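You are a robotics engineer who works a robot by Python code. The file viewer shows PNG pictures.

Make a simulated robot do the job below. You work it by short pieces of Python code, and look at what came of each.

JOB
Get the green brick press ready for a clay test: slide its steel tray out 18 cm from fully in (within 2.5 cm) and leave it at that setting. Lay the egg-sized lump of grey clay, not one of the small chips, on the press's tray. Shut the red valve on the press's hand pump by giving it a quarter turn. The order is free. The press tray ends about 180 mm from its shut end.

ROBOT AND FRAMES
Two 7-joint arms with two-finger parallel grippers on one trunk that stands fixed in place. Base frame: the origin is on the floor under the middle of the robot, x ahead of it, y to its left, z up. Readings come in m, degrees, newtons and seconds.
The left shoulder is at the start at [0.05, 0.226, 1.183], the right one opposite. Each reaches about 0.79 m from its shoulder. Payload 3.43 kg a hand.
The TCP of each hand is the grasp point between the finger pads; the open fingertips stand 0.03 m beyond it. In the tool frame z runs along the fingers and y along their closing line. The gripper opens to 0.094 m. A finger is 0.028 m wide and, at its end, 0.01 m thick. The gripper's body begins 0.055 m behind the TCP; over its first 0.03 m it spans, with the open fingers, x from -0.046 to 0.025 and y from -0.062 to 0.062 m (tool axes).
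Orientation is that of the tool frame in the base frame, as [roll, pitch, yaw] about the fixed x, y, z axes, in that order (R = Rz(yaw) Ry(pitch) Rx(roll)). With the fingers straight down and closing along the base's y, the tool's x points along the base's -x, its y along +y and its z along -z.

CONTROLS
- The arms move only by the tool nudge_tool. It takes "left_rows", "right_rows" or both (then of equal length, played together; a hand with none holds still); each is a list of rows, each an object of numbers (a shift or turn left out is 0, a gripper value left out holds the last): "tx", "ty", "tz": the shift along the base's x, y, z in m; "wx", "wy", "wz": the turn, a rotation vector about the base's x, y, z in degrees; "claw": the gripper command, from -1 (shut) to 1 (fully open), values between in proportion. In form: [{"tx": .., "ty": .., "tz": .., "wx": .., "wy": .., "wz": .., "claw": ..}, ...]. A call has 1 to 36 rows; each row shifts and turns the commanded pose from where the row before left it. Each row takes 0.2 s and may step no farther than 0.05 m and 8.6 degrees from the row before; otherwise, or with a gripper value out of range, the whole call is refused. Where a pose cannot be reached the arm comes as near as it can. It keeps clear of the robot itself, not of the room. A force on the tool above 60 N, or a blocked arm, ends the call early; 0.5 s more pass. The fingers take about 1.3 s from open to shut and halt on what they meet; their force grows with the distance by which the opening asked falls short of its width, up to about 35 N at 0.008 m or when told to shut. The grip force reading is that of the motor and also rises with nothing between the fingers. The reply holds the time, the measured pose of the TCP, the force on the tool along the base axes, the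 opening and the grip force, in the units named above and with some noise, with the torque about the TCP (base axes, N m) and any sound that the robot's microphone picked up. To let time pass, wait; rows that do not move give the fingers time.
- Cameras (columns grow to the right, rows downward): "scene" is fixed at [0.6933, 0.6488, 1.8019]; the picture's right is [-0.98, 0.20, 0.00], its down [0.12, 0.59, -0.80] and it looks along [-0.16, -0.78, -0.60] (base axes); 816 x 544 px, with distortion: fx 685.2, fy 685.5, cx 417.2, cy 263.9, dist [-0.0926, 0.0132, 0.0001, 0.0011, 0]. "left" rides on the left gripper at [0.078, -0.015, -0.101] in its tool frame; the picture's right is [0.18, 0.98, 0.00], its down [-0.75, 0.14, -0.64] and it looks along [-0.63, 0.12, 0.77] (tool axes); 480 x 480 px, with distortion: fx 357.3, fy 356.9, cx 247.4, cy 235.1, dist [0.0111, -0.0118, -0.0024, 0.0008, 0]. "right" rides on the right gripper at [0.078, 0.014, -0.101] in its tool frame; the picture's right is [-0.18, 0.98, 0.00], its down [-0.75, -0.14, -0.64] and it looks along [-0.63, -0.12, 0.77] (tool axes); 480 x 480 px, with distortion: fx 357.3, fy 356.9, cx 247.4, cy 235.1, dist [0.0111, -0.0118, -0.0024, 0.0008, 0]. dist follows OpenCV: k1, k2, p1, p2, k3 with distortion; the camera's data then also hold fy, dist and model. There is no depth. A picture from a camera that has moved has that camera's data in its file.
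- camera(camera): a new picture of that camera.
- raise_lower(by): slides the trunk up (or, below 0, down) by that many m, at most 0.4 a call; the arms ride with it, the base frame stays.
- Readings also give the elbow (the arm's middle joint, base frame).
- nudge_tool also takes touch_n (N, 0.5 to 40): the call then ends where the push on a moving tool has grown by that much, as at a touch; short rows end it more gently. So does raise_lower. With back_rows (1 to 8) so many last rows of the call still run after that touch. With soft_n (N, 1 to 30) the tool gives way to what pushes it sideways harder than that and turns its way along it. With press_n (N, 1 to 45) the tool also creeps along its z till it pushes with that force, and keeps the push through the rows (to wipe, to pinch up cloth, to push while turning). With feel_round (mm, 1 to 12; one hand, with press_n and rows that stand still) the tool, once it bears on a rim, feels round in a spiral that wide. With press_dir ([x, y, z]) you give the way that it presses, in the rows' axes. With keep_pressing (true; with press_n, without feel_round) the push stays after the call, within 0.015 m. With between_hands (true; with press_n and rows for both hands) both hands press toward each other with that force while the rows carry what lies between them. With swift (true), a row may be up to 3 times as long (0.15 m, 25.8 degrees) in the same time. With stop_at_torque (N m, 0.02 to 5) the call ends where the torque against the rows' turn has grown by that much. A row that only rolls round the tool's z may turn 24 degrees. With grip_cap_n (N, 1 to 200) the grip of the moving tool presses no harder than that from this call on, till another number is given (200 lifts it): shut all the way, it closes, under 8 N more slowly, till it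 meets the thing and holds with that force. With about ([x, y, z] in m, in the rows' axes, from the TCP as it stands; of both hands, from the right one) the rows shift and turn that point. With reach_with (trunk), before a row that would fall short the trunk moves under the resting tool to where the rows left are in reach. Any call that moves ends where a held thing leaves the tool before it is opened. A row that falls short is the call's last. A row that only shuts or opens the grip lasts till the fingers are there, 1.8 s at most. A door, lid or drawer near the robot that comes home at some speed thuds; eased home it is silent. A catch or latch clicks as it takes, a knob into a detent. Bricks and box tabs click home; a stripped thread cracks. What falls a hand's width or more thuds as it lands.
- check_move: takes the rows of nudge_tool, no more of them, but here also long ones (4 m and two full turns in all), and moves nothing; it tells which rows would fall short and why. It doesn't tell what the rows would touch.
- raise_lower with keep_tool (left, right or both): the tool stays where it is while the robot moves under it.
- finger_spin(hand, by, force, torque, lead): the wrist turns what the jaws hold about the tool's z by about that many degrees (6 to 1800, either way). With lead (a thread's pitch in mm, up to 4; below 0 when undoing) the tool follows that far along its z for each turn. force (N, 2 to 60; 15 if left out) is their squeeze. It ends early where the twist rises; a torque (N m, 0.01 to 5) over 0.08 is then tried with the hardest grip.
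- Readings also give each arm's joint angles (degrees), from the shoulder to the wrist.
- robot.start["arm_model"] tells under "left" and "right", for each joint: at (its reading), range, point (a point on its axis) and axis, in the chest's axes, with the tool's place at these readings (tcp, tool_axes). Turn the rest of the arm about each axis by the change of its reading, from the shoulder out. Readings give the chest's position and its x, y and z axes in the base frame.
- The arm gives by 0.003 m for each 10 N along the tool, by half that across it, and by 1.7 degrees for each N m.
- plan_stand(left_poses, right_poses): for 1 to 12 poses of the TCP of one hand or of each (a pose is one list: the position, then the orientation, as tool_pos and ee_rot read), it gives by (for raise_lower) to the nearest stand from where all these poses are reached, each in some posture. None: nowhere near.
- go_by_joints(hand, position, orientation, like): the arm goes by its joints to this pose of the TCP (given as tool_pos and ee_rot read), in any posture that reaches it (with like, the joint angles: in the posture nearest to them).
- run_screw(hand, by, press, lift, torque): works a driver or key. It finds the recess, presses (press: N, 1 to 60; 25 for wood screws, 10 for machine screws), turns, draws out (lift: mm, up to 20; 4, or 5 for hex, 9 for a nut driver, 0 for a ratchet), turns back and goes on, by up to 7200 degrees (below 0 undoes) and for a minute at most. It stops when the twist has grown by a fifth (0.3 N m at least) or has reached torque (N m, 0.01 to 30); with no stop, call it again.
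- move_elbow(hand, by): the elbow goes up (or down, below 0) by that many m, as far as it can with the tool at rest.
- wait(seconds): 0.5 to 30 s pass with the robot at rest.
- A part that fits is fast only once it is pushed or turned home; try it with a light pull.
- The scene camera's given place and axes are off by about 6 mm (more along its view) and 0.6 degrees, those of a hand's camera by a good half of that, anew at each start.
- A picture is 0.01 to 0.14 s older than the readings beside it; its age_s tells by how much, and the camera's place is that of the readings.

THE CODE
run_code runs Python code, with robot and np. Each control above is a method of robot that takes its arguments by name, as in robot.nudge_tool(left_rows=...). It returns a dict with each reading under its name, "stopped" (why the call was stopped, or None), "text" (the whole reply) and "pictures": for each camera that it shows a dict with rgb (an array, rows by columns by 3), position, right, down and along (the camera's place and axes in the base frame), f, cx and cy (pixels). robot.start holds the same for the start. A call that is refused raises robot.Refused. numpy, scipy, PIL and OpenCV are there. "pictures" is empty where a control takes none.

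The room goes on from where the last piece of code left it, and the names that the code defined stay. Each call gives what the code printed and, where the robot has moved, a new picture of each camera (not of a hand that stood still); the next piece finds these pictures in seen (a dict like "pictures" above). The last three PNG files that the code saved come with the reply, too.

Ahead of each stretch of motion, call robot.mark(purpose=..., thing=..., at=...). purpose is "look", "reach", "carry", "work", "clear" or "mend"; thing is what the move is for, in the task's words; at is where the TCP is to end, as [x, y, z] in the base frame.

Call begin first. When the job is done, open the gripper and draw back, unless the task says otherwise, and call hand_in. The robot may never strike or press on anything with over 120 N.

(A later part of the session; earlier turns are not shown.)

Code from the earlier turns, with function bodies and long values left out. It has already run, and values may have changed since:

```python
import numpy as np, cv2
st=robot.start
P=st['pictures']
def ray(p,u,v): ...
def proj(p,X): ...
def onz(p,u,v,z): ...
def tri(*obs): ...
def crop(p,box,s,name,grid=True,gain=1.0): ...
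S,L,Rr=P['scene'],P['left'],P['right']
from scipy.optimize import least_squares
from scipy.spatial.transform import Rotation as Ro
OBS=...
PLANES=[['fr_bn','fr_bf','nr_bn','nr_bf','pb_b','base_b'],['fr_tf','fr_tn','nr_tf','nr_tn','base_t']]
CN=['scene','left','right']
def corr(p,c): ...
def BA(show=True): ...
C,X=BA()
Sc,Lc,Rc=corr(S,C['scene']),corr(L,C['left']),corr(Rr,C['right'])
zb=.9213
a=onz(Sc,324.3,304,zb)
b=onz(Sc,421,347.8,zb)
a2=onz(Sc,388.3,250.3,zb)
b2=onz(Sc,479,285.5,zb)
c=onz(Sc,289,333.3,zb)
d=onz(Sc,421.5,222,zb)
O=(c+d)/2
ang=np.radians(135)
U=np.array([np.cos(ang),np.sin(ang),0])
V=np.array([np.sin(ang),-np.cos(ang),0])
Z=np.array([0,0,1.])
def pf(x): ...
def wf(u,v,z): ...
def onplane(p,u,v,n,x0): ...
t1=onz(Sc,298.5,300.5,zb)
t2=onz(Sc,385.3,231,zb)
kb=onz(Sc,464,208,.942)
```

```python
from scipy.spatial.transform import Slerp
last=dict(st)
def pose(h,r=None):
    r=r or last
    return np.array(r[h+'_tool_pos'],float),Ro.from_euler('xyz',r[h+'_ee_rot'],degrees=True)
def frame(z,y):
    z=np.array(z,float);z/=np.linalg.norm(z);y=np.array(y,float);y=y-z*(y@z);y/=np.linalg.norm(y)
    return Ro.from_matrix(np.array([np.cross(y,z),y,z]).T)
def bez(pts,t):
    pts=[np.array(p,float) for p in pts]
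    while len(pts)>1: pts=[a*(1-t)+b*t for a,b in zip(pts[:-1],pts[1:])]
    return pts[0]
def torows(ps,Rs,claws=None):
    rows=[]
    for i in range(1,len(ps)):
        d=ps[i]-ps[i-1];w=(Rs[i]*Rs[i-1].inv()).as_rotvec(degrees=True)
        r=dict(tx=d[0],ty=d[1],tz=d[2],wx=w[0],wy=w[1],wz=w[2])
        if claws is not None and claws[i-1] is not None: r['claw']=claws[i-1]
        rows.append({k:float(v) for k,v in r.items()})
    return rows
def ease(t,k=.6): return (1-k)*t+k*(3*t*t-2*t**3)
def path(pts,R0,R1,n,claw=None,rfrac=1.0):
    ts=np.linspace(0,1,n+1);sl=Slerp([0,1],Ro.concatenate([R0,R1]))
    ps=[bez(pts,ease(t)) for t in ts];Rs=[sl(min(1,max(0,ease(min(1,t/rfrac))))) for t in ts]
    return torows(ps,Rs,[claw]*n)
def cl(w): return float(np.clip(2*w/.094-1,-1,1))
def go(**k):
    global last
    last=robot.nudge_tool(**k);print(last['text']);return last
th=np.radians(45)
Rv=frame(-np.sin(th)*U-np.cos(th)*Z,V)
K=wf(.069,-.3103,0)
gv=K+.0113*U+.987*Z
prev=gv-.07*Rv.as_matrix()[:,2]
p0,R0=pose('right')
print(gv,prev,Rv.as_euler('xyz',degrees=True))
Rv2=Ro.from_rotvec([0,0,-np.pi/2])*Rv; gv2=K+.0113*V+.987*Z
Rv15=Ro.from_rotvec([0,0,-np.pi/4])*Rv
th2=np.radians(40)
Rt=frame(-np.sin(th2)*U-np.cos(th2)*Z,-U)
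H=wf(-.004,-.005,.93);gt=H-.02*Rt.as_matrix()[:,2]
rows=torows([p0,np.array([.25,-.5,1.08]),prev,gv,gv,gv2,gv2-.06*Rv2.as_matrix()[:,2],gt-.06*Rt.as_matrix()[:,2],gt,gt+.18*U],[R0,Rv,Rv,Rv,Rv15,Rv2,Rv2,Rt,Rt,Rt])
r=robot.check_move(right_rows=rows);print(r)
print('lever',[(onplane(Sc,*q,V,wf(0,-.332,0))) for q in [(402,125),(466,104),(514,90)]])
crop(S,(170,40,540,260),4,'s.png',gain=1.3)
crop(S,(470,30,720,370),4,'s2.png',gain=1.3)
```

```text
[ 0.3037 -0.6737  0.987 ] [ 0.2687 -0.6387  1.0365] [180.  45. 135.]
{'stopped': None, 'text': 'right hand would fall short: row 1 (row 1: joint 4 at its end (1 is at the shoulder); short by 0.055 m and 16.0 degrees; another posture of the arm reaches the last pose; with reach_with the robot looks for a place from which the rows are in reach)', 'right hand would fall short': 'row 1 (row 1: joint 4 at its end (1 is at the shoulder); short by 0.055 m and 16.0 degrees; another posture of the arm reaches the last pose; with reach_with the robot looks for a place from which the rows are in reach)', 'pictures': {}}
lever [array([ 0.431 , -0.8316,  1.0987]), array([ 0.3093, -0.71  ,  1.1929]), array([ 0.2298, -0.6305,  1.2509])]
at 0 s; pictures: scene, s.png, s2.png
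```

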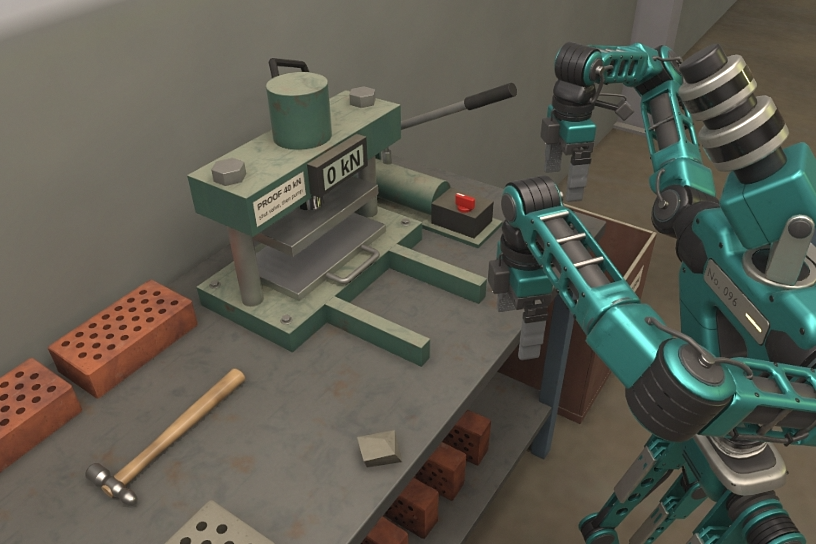

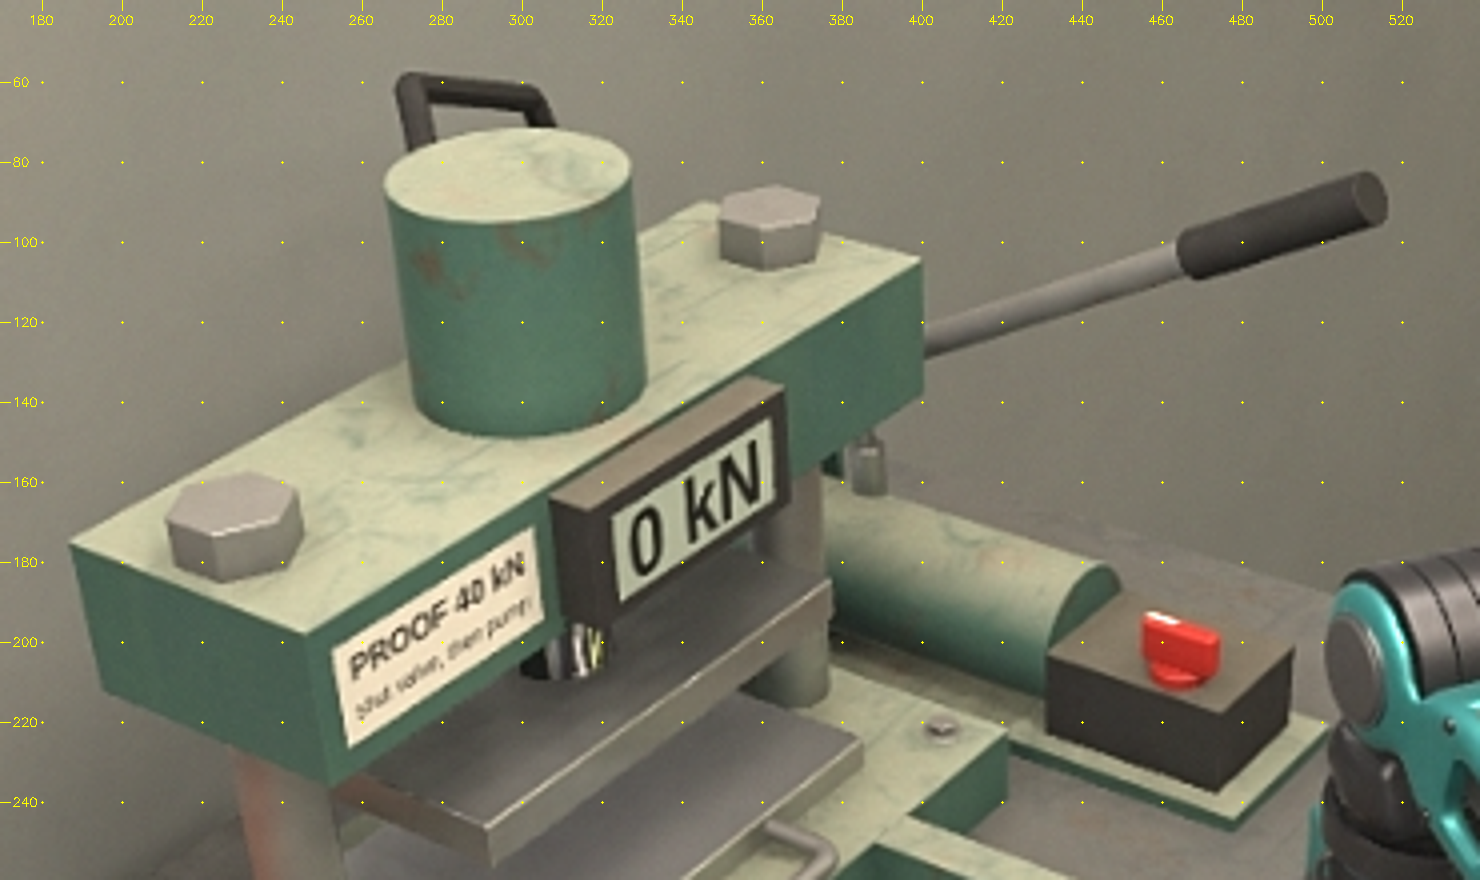

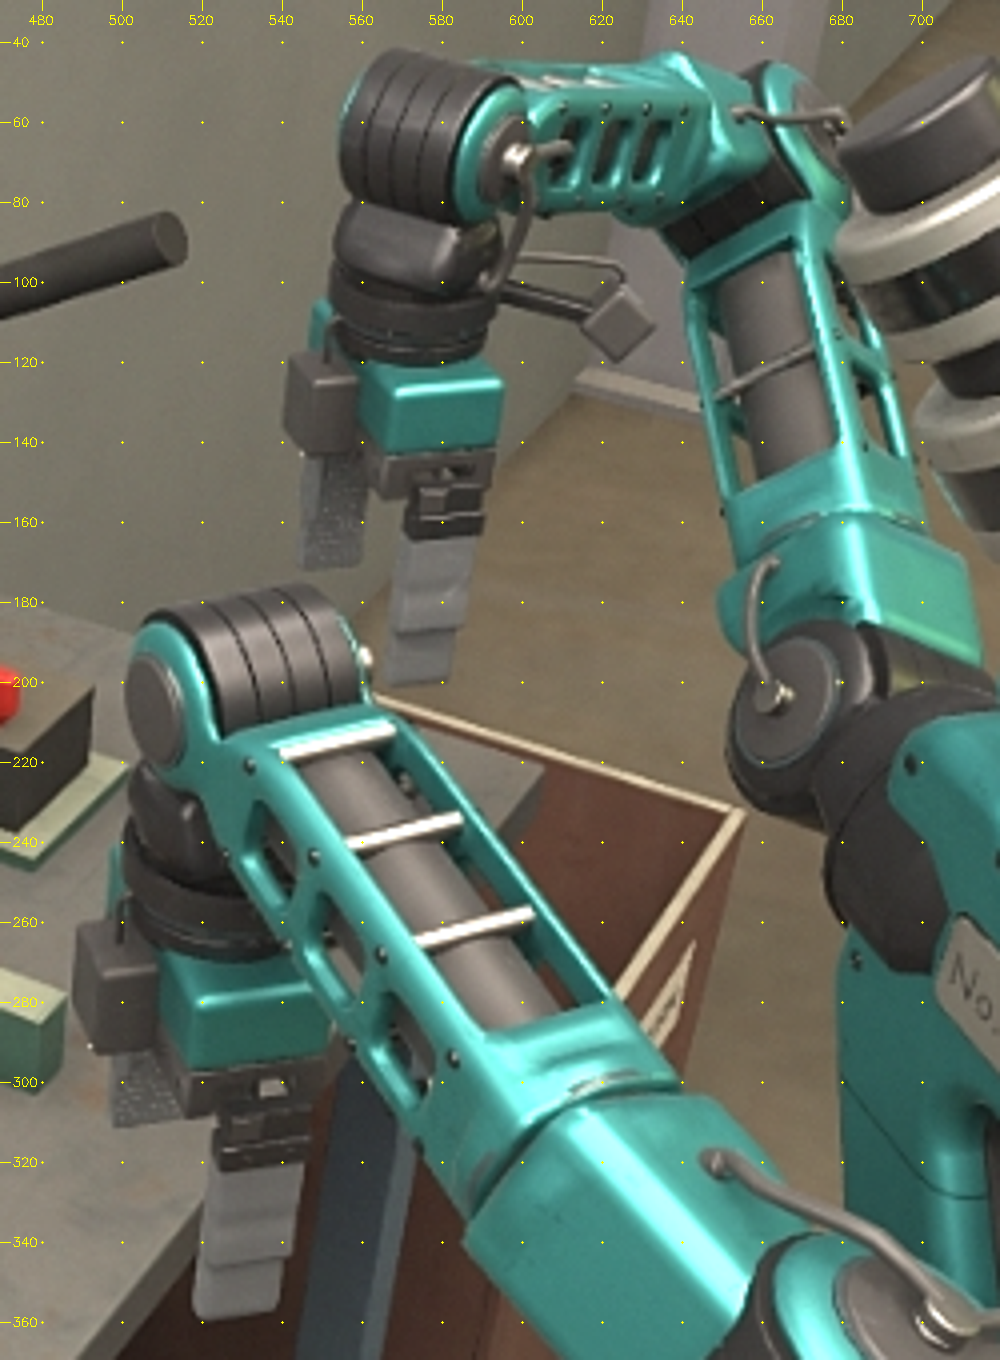

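```python
AM=st['arm_model']
def fk(h,q,chest=None):
    m=AM[h];chest=np.array(last['chest position']) if chest is None else chest
    Rm=np.eye(3);t=np.zeros(3);pts=[]
    for i in range(7):
        p=np.array(m['point'][i]);a=np.array(m['axis'][i]);a=a/np.linalg.norm(a)
        pts.append(Rm@p+t+chest)
        Ri=Ro.from_rotvec(a*np.radians(q[i]-m['at'][i])).as_matrix()
        t=Rm@(p-Ri@p)+t;Rm=Rm@Ri
    return Rm@m['tcp']+t+chest,Ro.from_matrix(Rm@np.array(m['tool_axes']).T),pts
def ik(h,p,Rq,q0):
    lo,hi=np.array(AM[h]['range']).T;q0=np.clip(q0,lo+.01,hi-.01)
    def f(q):
        a,b,_=fk(h,q);return np.r_[(a-p)*1000,(b*Rq.inv()).as_rotvec()*300,(q-q0)*.02]
    s=least_squares(f,q0,bounds=(lo,hi));return s.x,np.linalg.norm(s.fun[:6])
def segd(a,b,c,d):
    t=np.linspace(0,1,40)[:,None];A=a+t*(b-a);B=c+t*(d-c)
    return np.linalg.norm(A[:,None]-B[None],axis=2).min()
LV=(np.array([.431,-.8316,1.0987]),np.array([.2298,-.6305,1.2509]))
def wpath(p0,R0,mids,p1,R1,n,rfrac=1.):
    ts=np.linspace(0,1,n+1);sl=Slerp([0,1],Ro.concatenate([R0,R1]))
    w=[p0-.19*R0.as_matrix()[:,2]]+mids+[p1-.19*R1.as_matrix()[:,2]]
    Rs=[sl(min(1,max(0,ease(min(1,t/rfrac))))) for t in ts]
    return [bez(w,ease(t))+.19*r.as_matrix()[:,2] for t,r in zip(ts,Rs)],Rs
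th=np.radians(50)
Rv=frame(-np.sin(th)*U-np.cos(th)*Z,V)
off=.03*np.sin(th)-.014*np.cos(th);dz=.03*np.cos(th)+.014*np.sin(th)
gv=K+off*U+(.956+dz)*Z
prev=gv+.045*U+.035*Z
ps,Rs=wpath(p0,R0,[np.array([.26,-.41,1.17])],prev,Rv,16)
q=np.array(last['right_joint angles'])
def campose(p,R,base=Rr):
    M0=pose('right',st)[1].as_matrix();M=R.as_matrix();T=M@M0.T
    c=dict(base);c['position']=p+T@(base['position']-pose('right',st)[0])
    for k in('right','down','along'):c[k]=T@base[k]
    return c
for p,R in zip(ps,Rs):
    q,e=ik('right',p,R,q);pts=fk('right',q)[2]
    print(p.round(3),q.round(0),round(e,1),pts[3].round(2),round(segd(pts[3],pts[5],*LV),3),round(segd(pts[5],p,*LV),3),proj(campose(p,R),[LV[1],LV[0],K+.96*Z]).round(0).tolist())
print(robot.check_move(right_rows=torows(ps,Rs))['text'])
ps2=ps[::2]+[gv];Rs2=Rs[::2]+[Rv]
for a in (30,60,90):
    Q=Ro.from_rotvec([0,0,-a],degrees=True);ps2.append(K+Q.apply(gv-K));Rs2.append(Q*Rv)
ps2+=[ps2[-1]+.04*V+.04*Z,gt-.06*Rt.as_matrix()[:,2],gt,gt+.09*U,gt+.18*U];Rs2+=[Rs2[-1],Rt,Rt,Rt,Rt]
print(robot.check_move(right_rows=torows(ps2,Rs2))['text'])
for p,R in list(zip(ps2,Rs2))[9:]:
    q,e=ik('right',p,R,q);pts=fk('right',q)[2]
    print(p.round(3),q.round(0),round(e,1),pts[3].round(2),round(segd(pts[3],pts[5],*LV),3),round(segd(pts[5],p,*LV),3))
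```

```text
[ 0.235 -0.336  1.228] [  26.  120.   12.  123.  -44.  105. -144.] 0.0 [-0.   -0.49  1.33] 0.268 0.295 [[-354.0, 332.0], [-143.0, 347.0], [-28.0, 176.0]]
[ 0.242 -0.342  1.212] [  28.  117.    9.  125.  -48.  103. -143.] 0.0 [ 0.   -0.49  1.32] 0.258 0.289 [[-347.0, 350.0], [-136.0, 351.0], [-28.0, 175.0]]
[ 0.25  -0.352  1.192] [  32.  115.    3.  128.  -53.  101. -141.] 0.0 [ 0.  -0.5  1.3] 0.247 0.28 [[-315.0, 371.0], [-126.0, 356.0], [-27.0, 174.0]]
[ 0.26  -0.365  1.168] [  37.  113.   -6.  130.  -60.   98. -141.] 0.0 [-0.   -0.51  1.29] 0.239 0.27 [[-227.0, 380.0], [-111.0, 363.0], [-24.0, 174.0]]
[ 0.27  -0.381  1.143] [  42.  115.  -17.  132.  -66.   91. -141.] 0.0 [-0.02 -0.5   1.29] 0.235 0.258 [[-34.0, 343.0], [-92.0, 370.0], [-21.0, 175.0]]
[ 0.279 -0.399  1.118] [  44.  117.  -27.  134.  -73.   83. -140.] 0.0 [-0.03 -0.5   1.29] 0.23 0.246 [[298.0, 202.0], [-68.0, 376.0], [-15.0, 177.0]]
[ 0.288 -0.42   1.094] [  45.  119.  -36.  135.  -81.   75. -139.] 0.0 [-0.04 -0.5   1.29] 0.221 0.233 [[701.0, -72.0], [-40.0, 381.0], [-5.0, 180.0]]
[ 0.295 -0.443  1.072] [  46.  121.  -43.  135.  -89.   68. -136.] 0.0 [-0.04 -0.49  1.29] 0.212 0.22 [[960.0, -367.0], [-7.0, 384.0], [9.0, 183.0]]
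[ 0.299 -0.468  1.054] [  46.  122.  -51.  134.  -96.   61. -132.] 0.0 [-0.05 -0.49  1.29] 0.202 0.207 [[904.0, -462.0], [28.0, 384.0], [27.0, 186.0]]
[ 0.301 -0.493  1.039] [  47.  123.  -57.  133. -104.   54. -128.] 0.0 [-0.05 -0.49  1.29] 0.192 0.196 [[627.0, -277.0], [65.0, 381.0], [50.0, 188.0]]
[ 0.301 -0.519  1.028] [  48.  124.  -63.  131. -112.   49. -123.] 0.0 [-0.06 -0.49  1.29] 0.183 0.185 [[354.0, 48.0], [102.0, 374.0], [77.0, 186.0]]
[ 0.298 -0.545  1.021] [  49.  124.  -69.  129. -119.   45. -118.] 0.0 [-0.06 -0.49  1.29] 0.176 0.177 [[197.0, 347.0], [137.0, 364.0], [106.0, 181.0]]
[ 0.293 -0.57   1.018] [  52.  125.  -74.  127. -125.   42. -114.] 0.0 [-0.07 -0.49  1.28] 0.169 0.169 [[147.0, 555.0], [171.0, 352.0], [137.0, 172.0]]
[ 0.287 -0.592  1.017] [  54.  125.  -78.  125. -130.   39. -110.] 0.0 [-0.08 -0.49  1.28] 0.164 0.164 [[157.0, 678.0], [201.0, 340.0], [169.0, 159.0]]
[ 0.281 -0.612  1.017] [  57.  126.  -81.  123. -134.   37. -108.] 0.0 [-0.08 -0.48  1.27] 0.16 0.159 [[193.0, 743.0], [228.0, 327.0], [198.0, 144.0]]
[ 0.275 -0.628  1.019] [  59.  127.  -84.  121. -137.   35. -105.] 0.0 [-0.09 -0.48  1.27] 0.157 0.157 [[232.0, 775.0], [250.0, 315.0], [225.0, 128.0]]
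[ 0.27  -0.64   1.021] [  60.  127.  -85.  120. -139.   34. -104.] 0.0 [-0.09 -0.48  1.27] 0.156 0.155 [[265.0, 788.0], [266.0, 306.0], [245.0, 113.0]]
every row is in reach
every row is in reach
[ 0.302 -0.672  0.986] [  61.  117.  -89.  109. -142.   32. -103.] 0.0 [-0.06 -0.51  1.24] 0.157 0.158
[ 0.308 -0.668  0.986] [  64.  106.  -84.  109. -144.   68.  -81.] 0.0 [-0.01 -0.52  1.21] 0.158 0.178
[ 0.315 -0.668  0.986] [  67.   91.  -81.   95. -137.   95.  -67.] 0.0 [ 0.07 -0.53  1.18] 0.149 0.183
[ 0.322 -0.672  0.986] [  70.   76.  -78.   70. -132.  112.  -56.] 0.0 [ 0.14 -0.52  1.15] 0.148 0.173
[ 0.35  -0.643  1.026] [  96.   72. -105.   70. -124.  115.  -53.] 0.0 [ 0.16 -0.51  1.19] 0.135 0.169
[ 0.543 -0.481  0.991] [  87.   68.  -94.   93. -131.   72.  -11.] 0.0 [ 0.18 -0.5   1.17] 0.159 0.343
[ 0.57  -0.508  0.945] [  82.   63.  -96.   80. -131.   62.  -13.] 0.0 [ 0.2  -0.49  1.16] 0.172 0.35
[ 0.506 -0.445  0.945] [  81.   70.  -96.  103. -138.   73.    1.] 0.0 [ 0.17 -0.5   1.16] 0.165 0.368
[ 0.443 -0.381  0.945] [  80.   71.  -97.  122. -142.   85.   13.] 0.0 [ 0.16 -0.51  1.16] 0.167 0.393
at 0 s; pictures: scene
```

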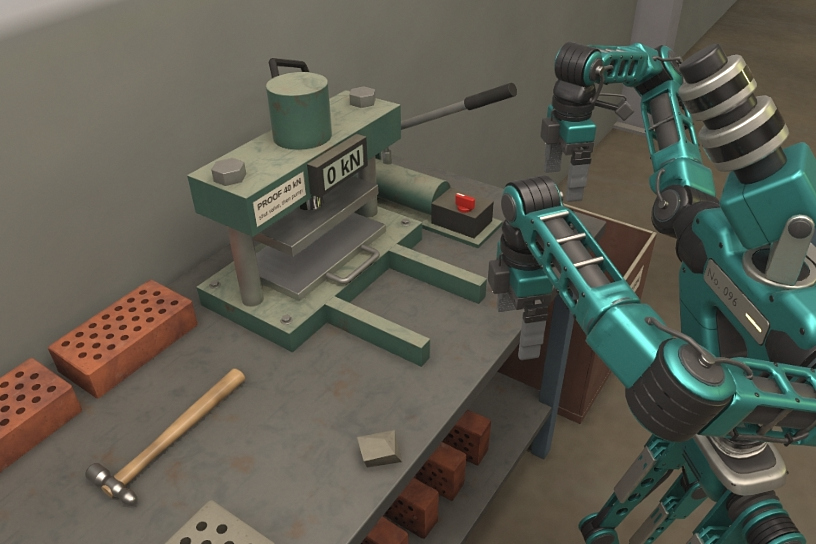

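```python
th=np.radians(46)
Rv=frame(-np.sin(th)*U-np.cos(th)*Z,V)
off=.03*np.sin(th)-.014*np.cos(th);dz=.03*np.cos(th)+.014*np.sin(th)
gv=K+off*U+(.956+dz)*Z
prev=gv+.04*U+.03*Z
ps,Rs=wpath(p0,R0,[np.array([.26,-.41,1.17])],prev,Rv,16)
robot.mark(purpose='reach',thing='red valve',at=gv.tolist())
go(right_rows=torows(ps,Rs,[cl(.045)]*16))
print(prev)
```

```text
clock: 3.7
left_tool_pos: [0.4063, -0.0553, 1.1612]
left_ee_rot: [-180.0, 0.0, -179.9]
left_wrist_force: [0.6, 0.6, -0.4]
left_wrist_torque: [0.02, 0.02, 0.03]
left_width: 0.0942
left_gripper_force: 0.1
left_joint angles: [109.2, 3.3, -82.1, 80.0, -72.3, 101.8, -100.2]
left_elbow: [0.3358, 0.2233, 1.2869]
right_tool_pos: [0.2752, -0.6458, 1.0182]
right_ee_rot: [-179.8, 46.1, 135.4]
right_wrist_force: [-0.3, -0.3, -0.2]
right_wrist_torque: [-0.03, 0.01, -0.01]
right_width: 0.0456
right_gripper_force: 0.1
right_joint angles: [56.4, 125.6, -81.6, 116.4, -129.0, 33.6, -111.1]
right_elbow: [-0.0858, -0.485, 1.2749]
right joints allow a turn about the tool's z of: [340.0, -110.0]
trunk travel left (down, up): [-0.211, 0.056]
chest position: [0.0004, -0.0009, 1.1819]
chest axes: [[1.0, 0.0, -0.0001], [0.0, 1.0, 0.0], [0.0001, 0.0, 1.0]]
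[ 0.275  -0.645   1.0169]
at 4 s; pictures: scene, right
```

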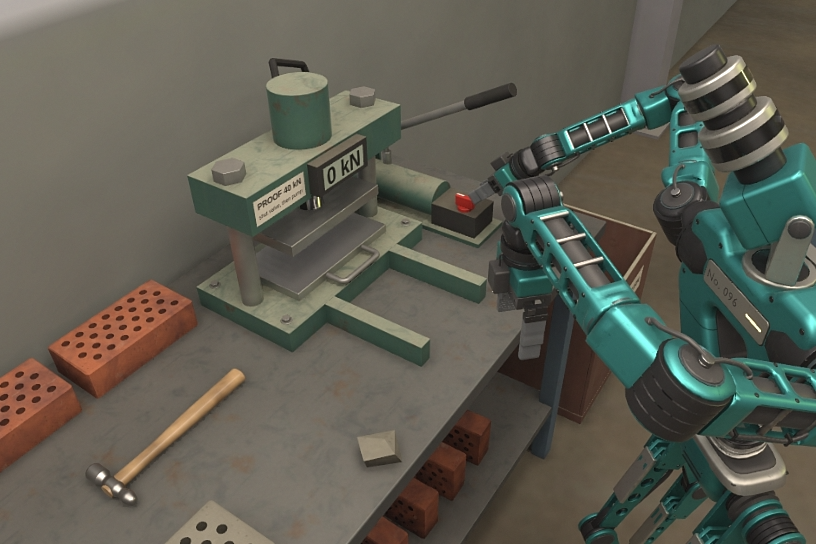

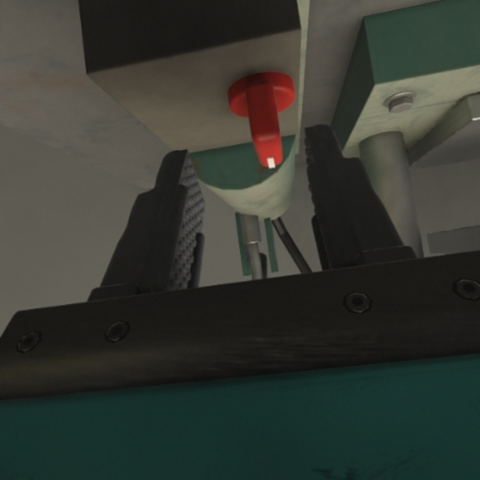

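```python
R1=seen['right'];S1=seen['scene'];pose1=pose('right')
crop(R1,(60,0,420,300),4,'r.png',gain=1.6)
crop(R1,(200,50,330,190),8,'r2.png',gain=1.6)
crop(S1,(420,150,540,250),10,'s.png',gain=1.4)
```

```text
at 4 s; pictures: r.png, r2.png, s.png
```

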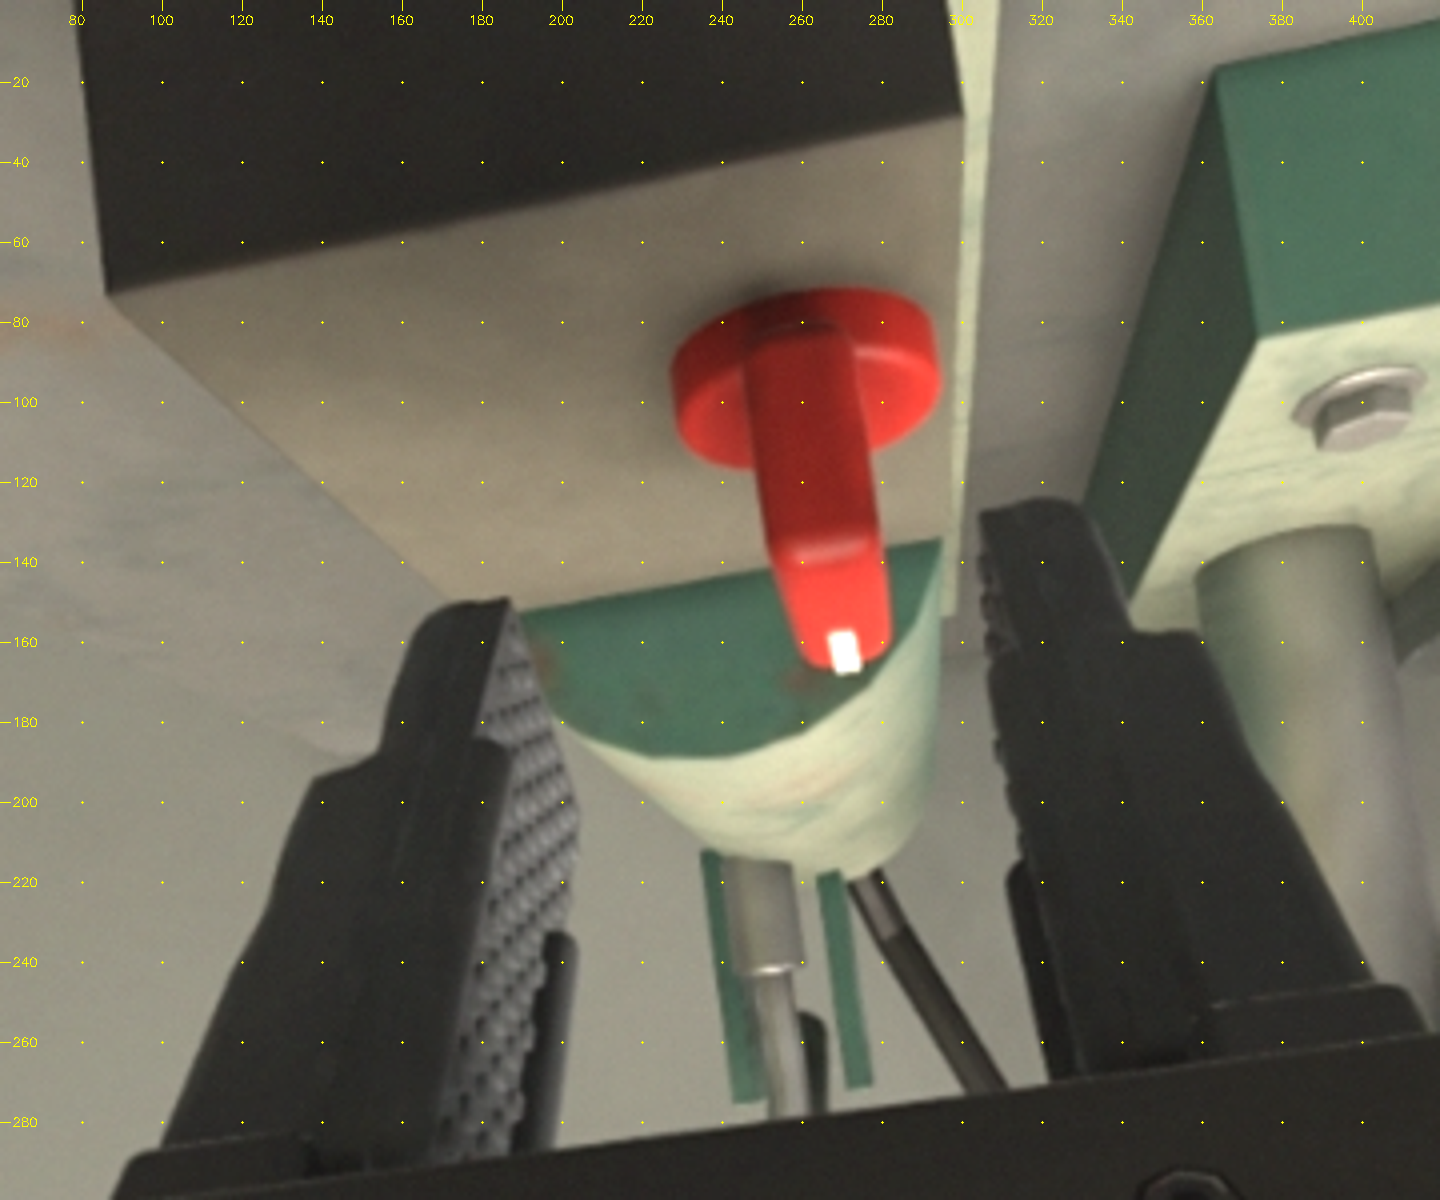

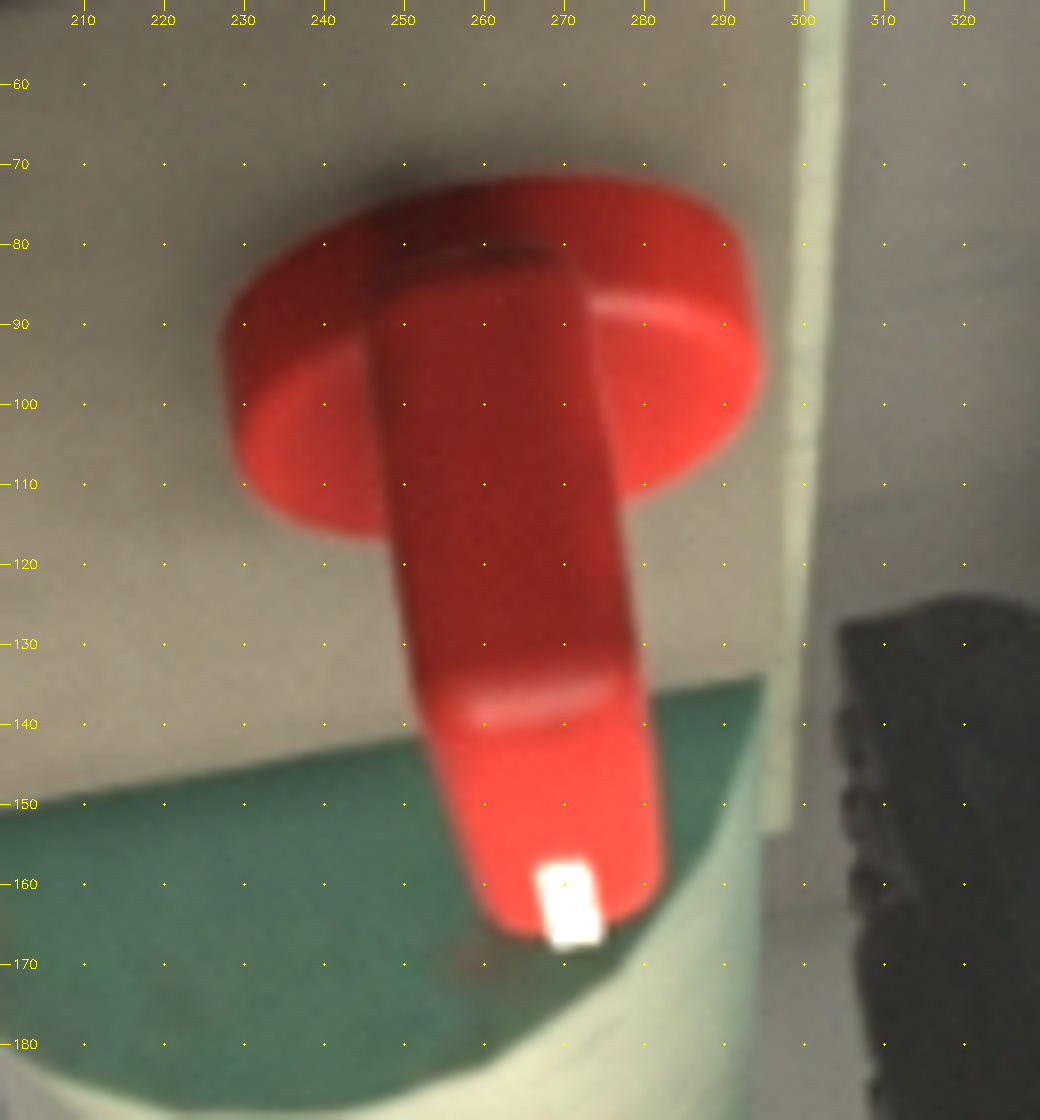

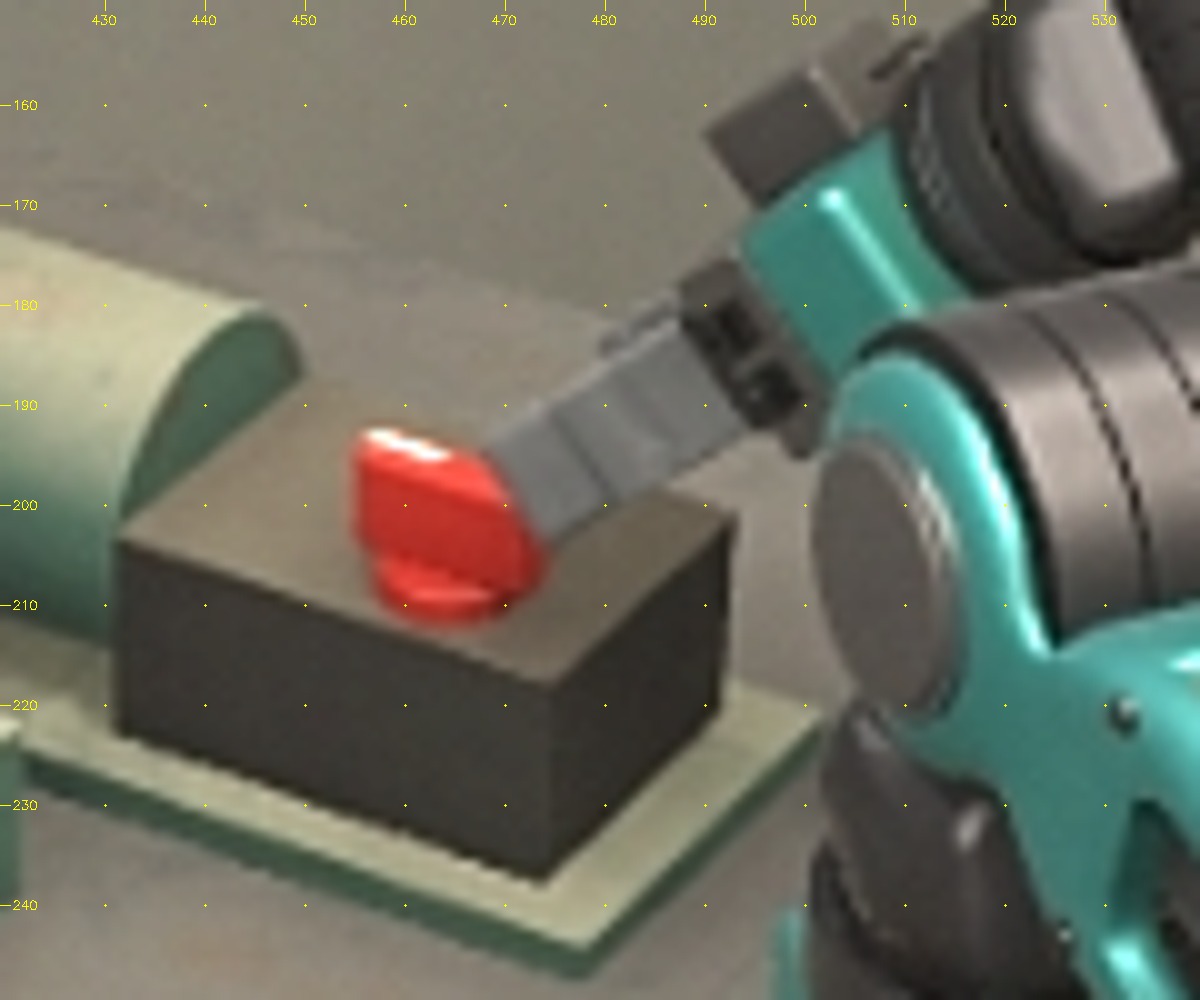

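```python
OBS['vb_t'].append((R1,'right',300,27.7))
OBS['vb_t2']=[(S,'scene',493.3,200.5),(R1,'right',86,73)]
OBS['vb_t3']=[(S,'scene',431,203),(R1,'right',296,133.7)]
OBS['base_t'].append((R1,'right',374,84.3));OBS['base_b'].append((R1,'right',363.5,16))
OBS['bolt']=[(S,'scene',404.7,220.3),(R1,'right',400.5,106.5)]
PLANES.append(['vb_t','vb_t2','vb_t3'])
def tips(ps,w): return [ps[0]+ps[1].apply([.014,s*w/2,.03]) for s in(-1,1)]
print(proj(R1,tips(pose1,.0456)),proj(corr(R1,C['right']),tips(pose1,.0456)))
print(proj(Rr,tips(pose('right',st),.0941)),proj(L,tips(pose('left',st),.0941)))
C,X=BA()
print(proj(corr(R1,C['right']),tips(pose1,.0456)),proj(corr(Rr,C['right']),tips(pose('right',st),.0941)),proj(corr(L,C['left']),tips(pose('left',st),.0941)))
```

```text
[[187.3957 163.0772]
 [299.9601 143.5196]] [[187.1814 157.194 ]
 [300.8536 136.6762]]
[[130.1421 171.6712]
 [362.3071 132.3293]] [[131.8669 133.7025]
 [362.4558 172.7414]]
cost 9.18388613816397
scene [ 0.0013 -0.0045  0.0039] [ 0.4984 -0.3046  0.0223]
left [ 0.0003 -0.0007 -0.0013] [ 0.1114  0.0417 -0.1279]
right [-0.001   0.0032  0.0005] [-0.3267  0.2026  0.1228]
fr_tf [ 0.3286 -0.4339  0.927 ] [[0.0, -0.2], [0.1, 0.1]]
fr_tn [ 0.3494 -0.4137  0.927 ] [[0.4, 0.0], [-0.1, 0.6]]
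fr_bn [ 0.3491 -0.4137  0.8795] [[0.0, -0.1], [0.1, 0.1]]
fr_bf [ 0.3284 -0.4339  0.8795] [[-0.1, -0.0], [0.0, -0.2]]
nr_tf [ 0.4836 -0.278   0.9271] [[0.1, 0.2], [-0.3, 0.3]]
nr_tn [ 0.5039 -0.2573  0.9269] [[0.2, 0.0], [0.3, 0.7], [-0.2, 0.0]]
nr_bn [ 0.5043 -0.2573  0.8794] [[0.1, -0.1], [0.1, 0.1], [0.0, 0.0]]
nr_bf [ 0.4837 -0.2778  0.8795] [[0.1, 0.1], [0.0, -0.1], [-0.2, 0.2]]
pb_t [ 0.2964 -0.6076  0.8898] [[0.0, 0.0], [-0.0, 0.1]]
pb_b [ 0.2962 -0.6085  0.8796] [[-0.2, 0.2], [-0.2, -0.2]]
vb_b [ 0.3003 -0.6331  0.8908] [[-0.2, -0.2], [0.2, -0.3]]
vb_t [ 0.3    -0.6314  0.9486] [[0.2, -0.1], [0.0, 0.3], [0.0, 0.0]]
base_t [ 0.418  -0.6711  0.9272] [[-0.3, 0.0], [0.4, -0.1], [-0.3, -0.3]]
base_b [ 0.4178 -0.6704  0.8795] [[-0.1, 0.0], [-0.1, -0.3], [0.1, 0.1]]
l0 [ 0.5836 -0.0943  0.9078] [[-0.1, -0.1], [0.2, -0.1]]
l1 [ 0.6471 -0.0893  0.911 ] [[-0.1, -0.2], [0.3, -0.3]]
l2 [ 0.6433 -0.0422  0.9069] [[0.0, 0.0], [-0.0, 0.0]]
l3 [ 0.5926 -0.0408  0.9139] [[-0.1, -0.1], [0.2, -0.2]]
l5 [ 0.5799 -0.0499  0.8795] [[0.1, 0.1], [-0.2, 0.1]]
vb_t2 [ 0.2382 -0.6938  0.9488] [[-0.2, 0.5], [-0.1, 0.1]]
vb_t3 [ 0.3849 -0.7162  0.9487] [[0.0, -0.3], [0.1, -0.1]]
bolt [ 0.4566 -0.6745  0.9351] [[-0.0, -0.0], [0.0, -0.0]]
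[[188.072  152.7748]
 [301.2767 132.6011]] [[130.432  161.6926]
 [363.9059 121.102 ]] [[132.0565 136.9897]
 [360.5089 176.0131]]
at 4 s; pictures: none, as the robot has not moved
```

```python
TIPS=[(R1,'right',pose1,.0456,[(187,149),(304.5,127)]),(Rr,'right',pose('right',st),.0941,[(130,159),(369,115.5)]),(L,'left',pose('left',st),.0942,[(133,131),(366.5,172.5)])]
def BA(show=True):
    names=list(OBS)
    X0=np.array([tri(*[(p,u,v) for p,c,u,v in OBS[n]])[0] for n in names])
    def res(x):
        C=dict(zip(CN,x[:18].reshape(3,6)));X=dict(zip(names,x[21:].reshape(-1,3)));t=x[18:21]
        r=list(t/np.array([.001,.0005,.0015]))
        for p,c,ps_,w,uv in TIPS:
            r+=list(((proj(corr(p,C[c]),[ps_[0]+ps_[1].apply([.014+t[0],s*(w/2+t[1]),.03+t[2]]) for s in(-1,1)])-uv)/1.2).ravel())
        for n in names:
            for p,c,u,v in OBS[n]:
                r+=list((proj(corr(p,C[c]),X[n])[0]-[u,v])/(0.5 if c=='scene' else 0.8))
        for c in CN:
            k=1 if c=='scene' else .55
            r+=list(C[c][:3]/(np.array([.004,.004,.006])*k))+list(C[c][3:]/np.radians(.4*k))
        for pl in PLANES:
            z=np.array([X[n][2] for n in pl]);r+=list((z-z.mean())/.0004)
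        return np.array(r)
    s=least_squares(res,np.r_[np.zeros(21),X0.ravel()],x_scale=.01,loss='soft_l1',f_scale=2)
    C=dict(zip(CN,s.x[:18].reshape(3,6)));X=dict(zip(names,s.x[21:].reshape(-1,3)))
    if show:
        print('cost',s.cost,'tip',s.x[18:21],s.fun[3:15].round(1))
        for c in CN: print(c,C[c][:3],np.degrees(C[c][3:]))
        for n in names: print(n,X[n],pf(X[n]),np.abs([proj(corr(p,C[c]),X[n])[0]-[u,v] for p,c,u,v in OBS[n]]).max().round(1))
    return C,X
C,X=BA()
Sc,Lc,Rc,R1c=corr(S,C['scene']),corr(L,C['left']),corr(Rr,C['right']),corr(R1,C['right'])
zv=X['vb_t'][2]
bot=[(227,92),(231,83.5),(240,77),(250,73.3),(260,71.6),(270,71.2),(280,72),(288,75.5),(292,80)]
top=[(229.5,108),(234,113),(240,116),(247,117),(278,112),(285,109),(291,104),(294.5,98)]
def f(x):
    c=wf(x[0],x[1],0)
    return [np.linalg.norm((onz(R1c,*q,zv+.0007)-c)[:2])-x[2] for q in bot]+[np.linalg.norm((onz(R1c,*q,zv+x[3])-c)[:2])-x[2] for q in top]
s=least_squares(f,[.069,-.31,.015,.008],x_scale=.01);print('disc',s.x,np.array(s.fun).round(4))
print('mark near',pf(tri((Sc,464,195.2),(R1c,269.8,157.3))[0]),'far',pf(tri((Sc,456.3,192.8),(R1c,271.8,168))[0]))
print('top near end',pf(tri((Sc,473,198.8),(R1c,266,137))[0]))
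print('disc by scene', pf(onz(Sc,464,212.2,zv+.0007)))
print('blade v',[pf(onplane(R1c,*q,U,wf(.092,0,0))) for q in [(245,90),(273,86),(251,135),(279.5,131)]],[pf(onplane(R1c,*q,U,wf(.05,0,0))) for q in [(259.5,162),(282.5,158)]])
print('tcp',pf(pose1[0]))
```

```text
cost 12.15855121767709 tip [ 0.001   0.0005 -0.0002] [ 0.5 -0.1  0.3  0.6 -0.4 -0.8 -0.5  0.3  0.   0.6 -0.  -0.4]
scene [ 0.0007 -0.005   0.0032] [ 0.5211 -0.3334  0.1146]
left [-0.0007  0.0002 -0.0005] [ 0.1447 -0.0378 -0.1615]
right [-0.0015  0.0038  0.0013] [-0.3804  0.0985  0.1496]
fr_tf [ 0.3296 -0.4354  0.927 ] [ 0.2305 -0.1235  0.927 ] 0.2
fr_tn [ 0.3504 -0.4152  0.927 ] [ 0.2301 -0.0945  0.927 ] 0.6
fr_bn [ 0.3501 -0.4152  0.8794] [ 0.2302 -0.0947  0.8794] 0.1
fr_bf [ 0.3294 -0.4354  0.8794] [ 0.2306 -0.1237  0.8794] 0.2
nr_tf [ 0.4847 -0.2796  0.9271] [0.231  0.0963 0.9271] 0.3
nr_tn [ 0.5052 -0.2588  0.9269] [0.2312 0.1255 0.9269] 0.8
nr_bn [ 0.5056 -0.2589  0.8794] [0.2308 0.1257 0.8794] 0.2
nr_bf [ 0.485  -0.2794  0.8794] [0.2309 0.0966 0.8794] 0.2
pb_t [ 0.2972 -0.6093  0.8898] [ 0.1304 -0.2694  0.8898] 0.1
pb_b [ 0.297  -0.6102  0.8795] [ 0.1299 -0.2702  0.8795] 0.3
vb_b [ 0.3011 -0.6348  0.8908] [ 0.1097 -0.2846  0.8908] 0.3
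vb_t [ 0.3007 -0.6333  0.9486] [ 0.111  -0.2839  0.9486] 0.3
base_t [ 0.4189 -0.6732  0.9273] [-0.0008 -0.2285  0.9273] 0.4
base_b [ 0.4187 -0.6725  0.8794] [-0.0001 -0.2281  0.8794] 0.3
l0 [ 0.585  -0.0958  0.9077] [0.29   0.2972 0.9077] 0.2
l1 [ 0.6486 -0.0908  0.9108] [0.2486 0.3457 0.9108] 0.3
l2 [ 0.6448 -0.0437  0.9066] [0.2846 0.3763 0.9066] 0.0
l3 [ 0.594  -0.0422  0.9136] [0.3215 0.3415 0.9136] 0.2
l5 [ 0.5813 -0.0514  0.8793] [0.324  0.326  0.8793] 0.2
vb_t2 [ 0.2384 -0.696   0.9487] [ 0.1107 -0.3723  0.9487] 0.4
vb_t3 [ 0.3858 -0.7187  0.9487] [-0.0095 -0.2841  0.9487] 0.3
bolt [ 0.4575 -0.6765  0.9353] [-0.0304 -0.2036  0.9353] 0.1
disc [ 0.07   -0.3034  0.0164  0.0085] [ 0.0001  0.0002  0.0004  0.0002 -0.0002 -0.0004 -0.0001 -0.0002  0.0001
 -0.0001 -0.0005  0.     -0.0001 -0.      0.0004 -0.      0.0001]
mark near [ 0.0688 -0.3034  0.9848] far [ 0.0481 -0.3034  0.9849]
top near end [ 0.093  -0.3033  0.9828]
disc by scene [ 0.0783 -0.2897  0.9493]
blade v [array([ 0.092 , -0.3093,  0.9593]), array([ 0.092 , -0.2969,  0.9599]), array([ 0.092 , -0.3094,  0.9797]), array([ 0.092 , -0.2969,  0.9802])] [array([ 0.05  , -0.3096,  0.9809]), array([ 0.05  , -0.2968,  0.9808])]
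tcp [ 0.1202 -0.3108  1.0182]
at 4 s; pictures: none, as the robot has not moved
```

```python
K=wf(.070,-.3033,0)
gv=K+off*U+(.9605+dz)*Z
p,R=pose('right')
robot.mark(purpose='reach',thing='red valve',at=gv.tolist())
rows=path([p,(p+gv)/2+.003*V+.003*Z,gv],R,Rv,6,claw=cl(.034))
go(right_rows=rows)
print(pf(pose('right')[0]),pf(gv))
if np.linalg.norm(last['right_wrist_force'])<4:
    go(right_rows=[{'claw':-1},{},{}])
print(pf(pose('right')[0]),pf(gv))
```

```text
clock: 5.3
left_tool_pos: [0.4063, -0.0552, 1.1613]
left_ee_rot: [-180.0, 0.0, -179.9]
left_wrist_force: [-0.3, 0.1, -0.4]
left_wrist_torque: [0.02, 0.02, 0.0]
left_width: 0.0942
left_gripper_force: 0.0
left_joint angles: [109.2, 3.4, -82.1, 80.0, -72.3, 101.8, -100.2]
left_elbow: [0.3358, 0.2233, 1.2869]
right_tool_pos: [0.3076, -0.6662, 0.9907]
right_ee_rot: [-179.9, 46.2, 134.8]
right_wrist_force: [0.3, -0.3, 0.2]
right_wrist_torque: [0.0, -0.05, 0.0]
right_width: 0.0346
right_gripper_force: 0.0
right_joint angles: [55.9, 116.6, -82.4, 107.9, -131.9, 33.8, -109.2]
right_elbow: [-0.0479, -0.5042, 1.2508]
right joints allow a turn about the tool's z of: [340.0, -120.0]
trunk travel left (down, up): [-0.211, 0.056]
chest position: [0.0003, -0.0009, 1.1819]
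chest axes: [[1.0, 0.0, 0.0], [0.0, 1.0, 0.0], [0.0, 0.0, 1.0]]
[ 0.0828 -0.3023  0.9907] [ 0.0819 -0.3033  0.9914]
clock: 6.5
left_tool_pos: [0.406, -0.0555, 1.1613]
left_ee_rot: [-180.0, 0.0, -179.9]
left_wrist_force: [0.4, 0.0, 0.0]
left_mean force: [-0.14, -0.05, 0.0]
left_wrist_torque: [0.01, -0.02, 0.03]
left_width: 0.0942
left_gripper_force: 0.0
left_joint angles: [109.2, 3.3, -82.1, 80.0, -72.3, 101.8, -100.2]
left_elbow: [0.3358, 0.2233, 1.2869]
right_tool_pos: [0.3053, -0.6667, 0.9904]
right_ee_rot: [-179.9, 46.2, 134.7]
right_wrist_force: [-1.8, -1.5, 0.7]
right_mean force: [-1.35, -1.13, 0.21]
right_wrist_torque: [0.01, 0.02, -0.02]
right_width: 0.0172
right_gripper_force: 34.8
right_joint angles: [55.9, 116.6, -82.4, 107.9, -131.9, 33.7, -109.2]
right_elbow: [-0.046, -0.5064, 1.2493]
right joints allow a turn about the tool's z of: [340.0, -120.0]
trunk travel left (down, up): [-0.211, 0.056]
chest position: [0.0001, -0.0011, 1.1819]
chest axes: [[1.0, 0.0, 0.0002], [0.0, 1.0, 0.0002], [-0.0002, -0.0002, 1.0]]
[ 0.0841 -0.3043  0.9904] [ 0.0819 -0.3033  0.9914]
at 7 s; pictures: scene, right
```

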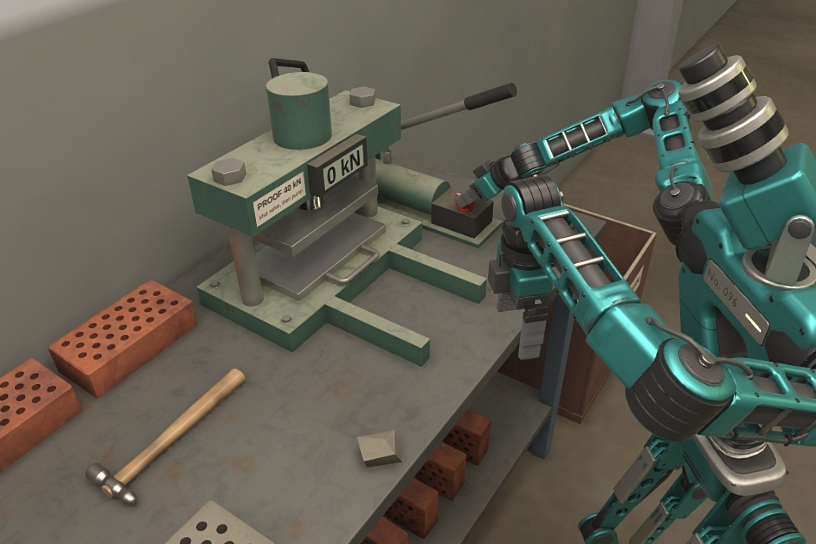

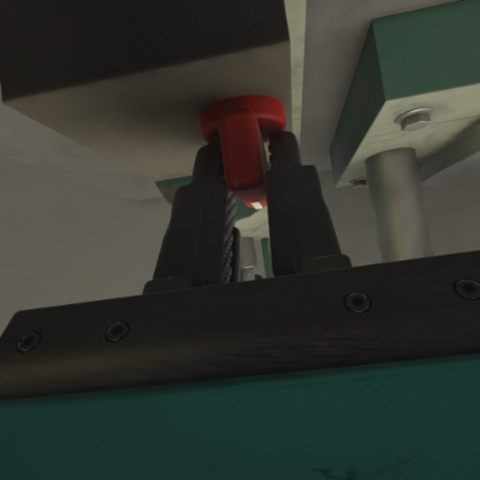

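```python
R2=seen['right']
crop(R2,(160,80,340,260),6,'r.png',gain=2.2)
crop(seen['scene'],(430,160,520,240),12,'s.png',gain=1.4)
R2c=corr(R2,C['right'])
print(proj(R2c,tips(pose('right'),.0172)),proj(R2c,tips(pose('right'),.0125)))
print(proj(R2c,[wf(.093,-.3095,.98),wf(.093,-.297,.98),wf(.093,-.3095,.959),wf(.093,-.297,.959)]))
```

```text
[[221.9956 139.0141]
 [265.4835 131.1756]] [[227.8602 137.9601]
 [259.4634 132.2638]]
[[227.378  177.4577]
 [264.9633 171.188 ]
 [219.1588 115.6045]
 [256.2166 108.5588]]
at 7 s; pictures: r.png, s.png
```

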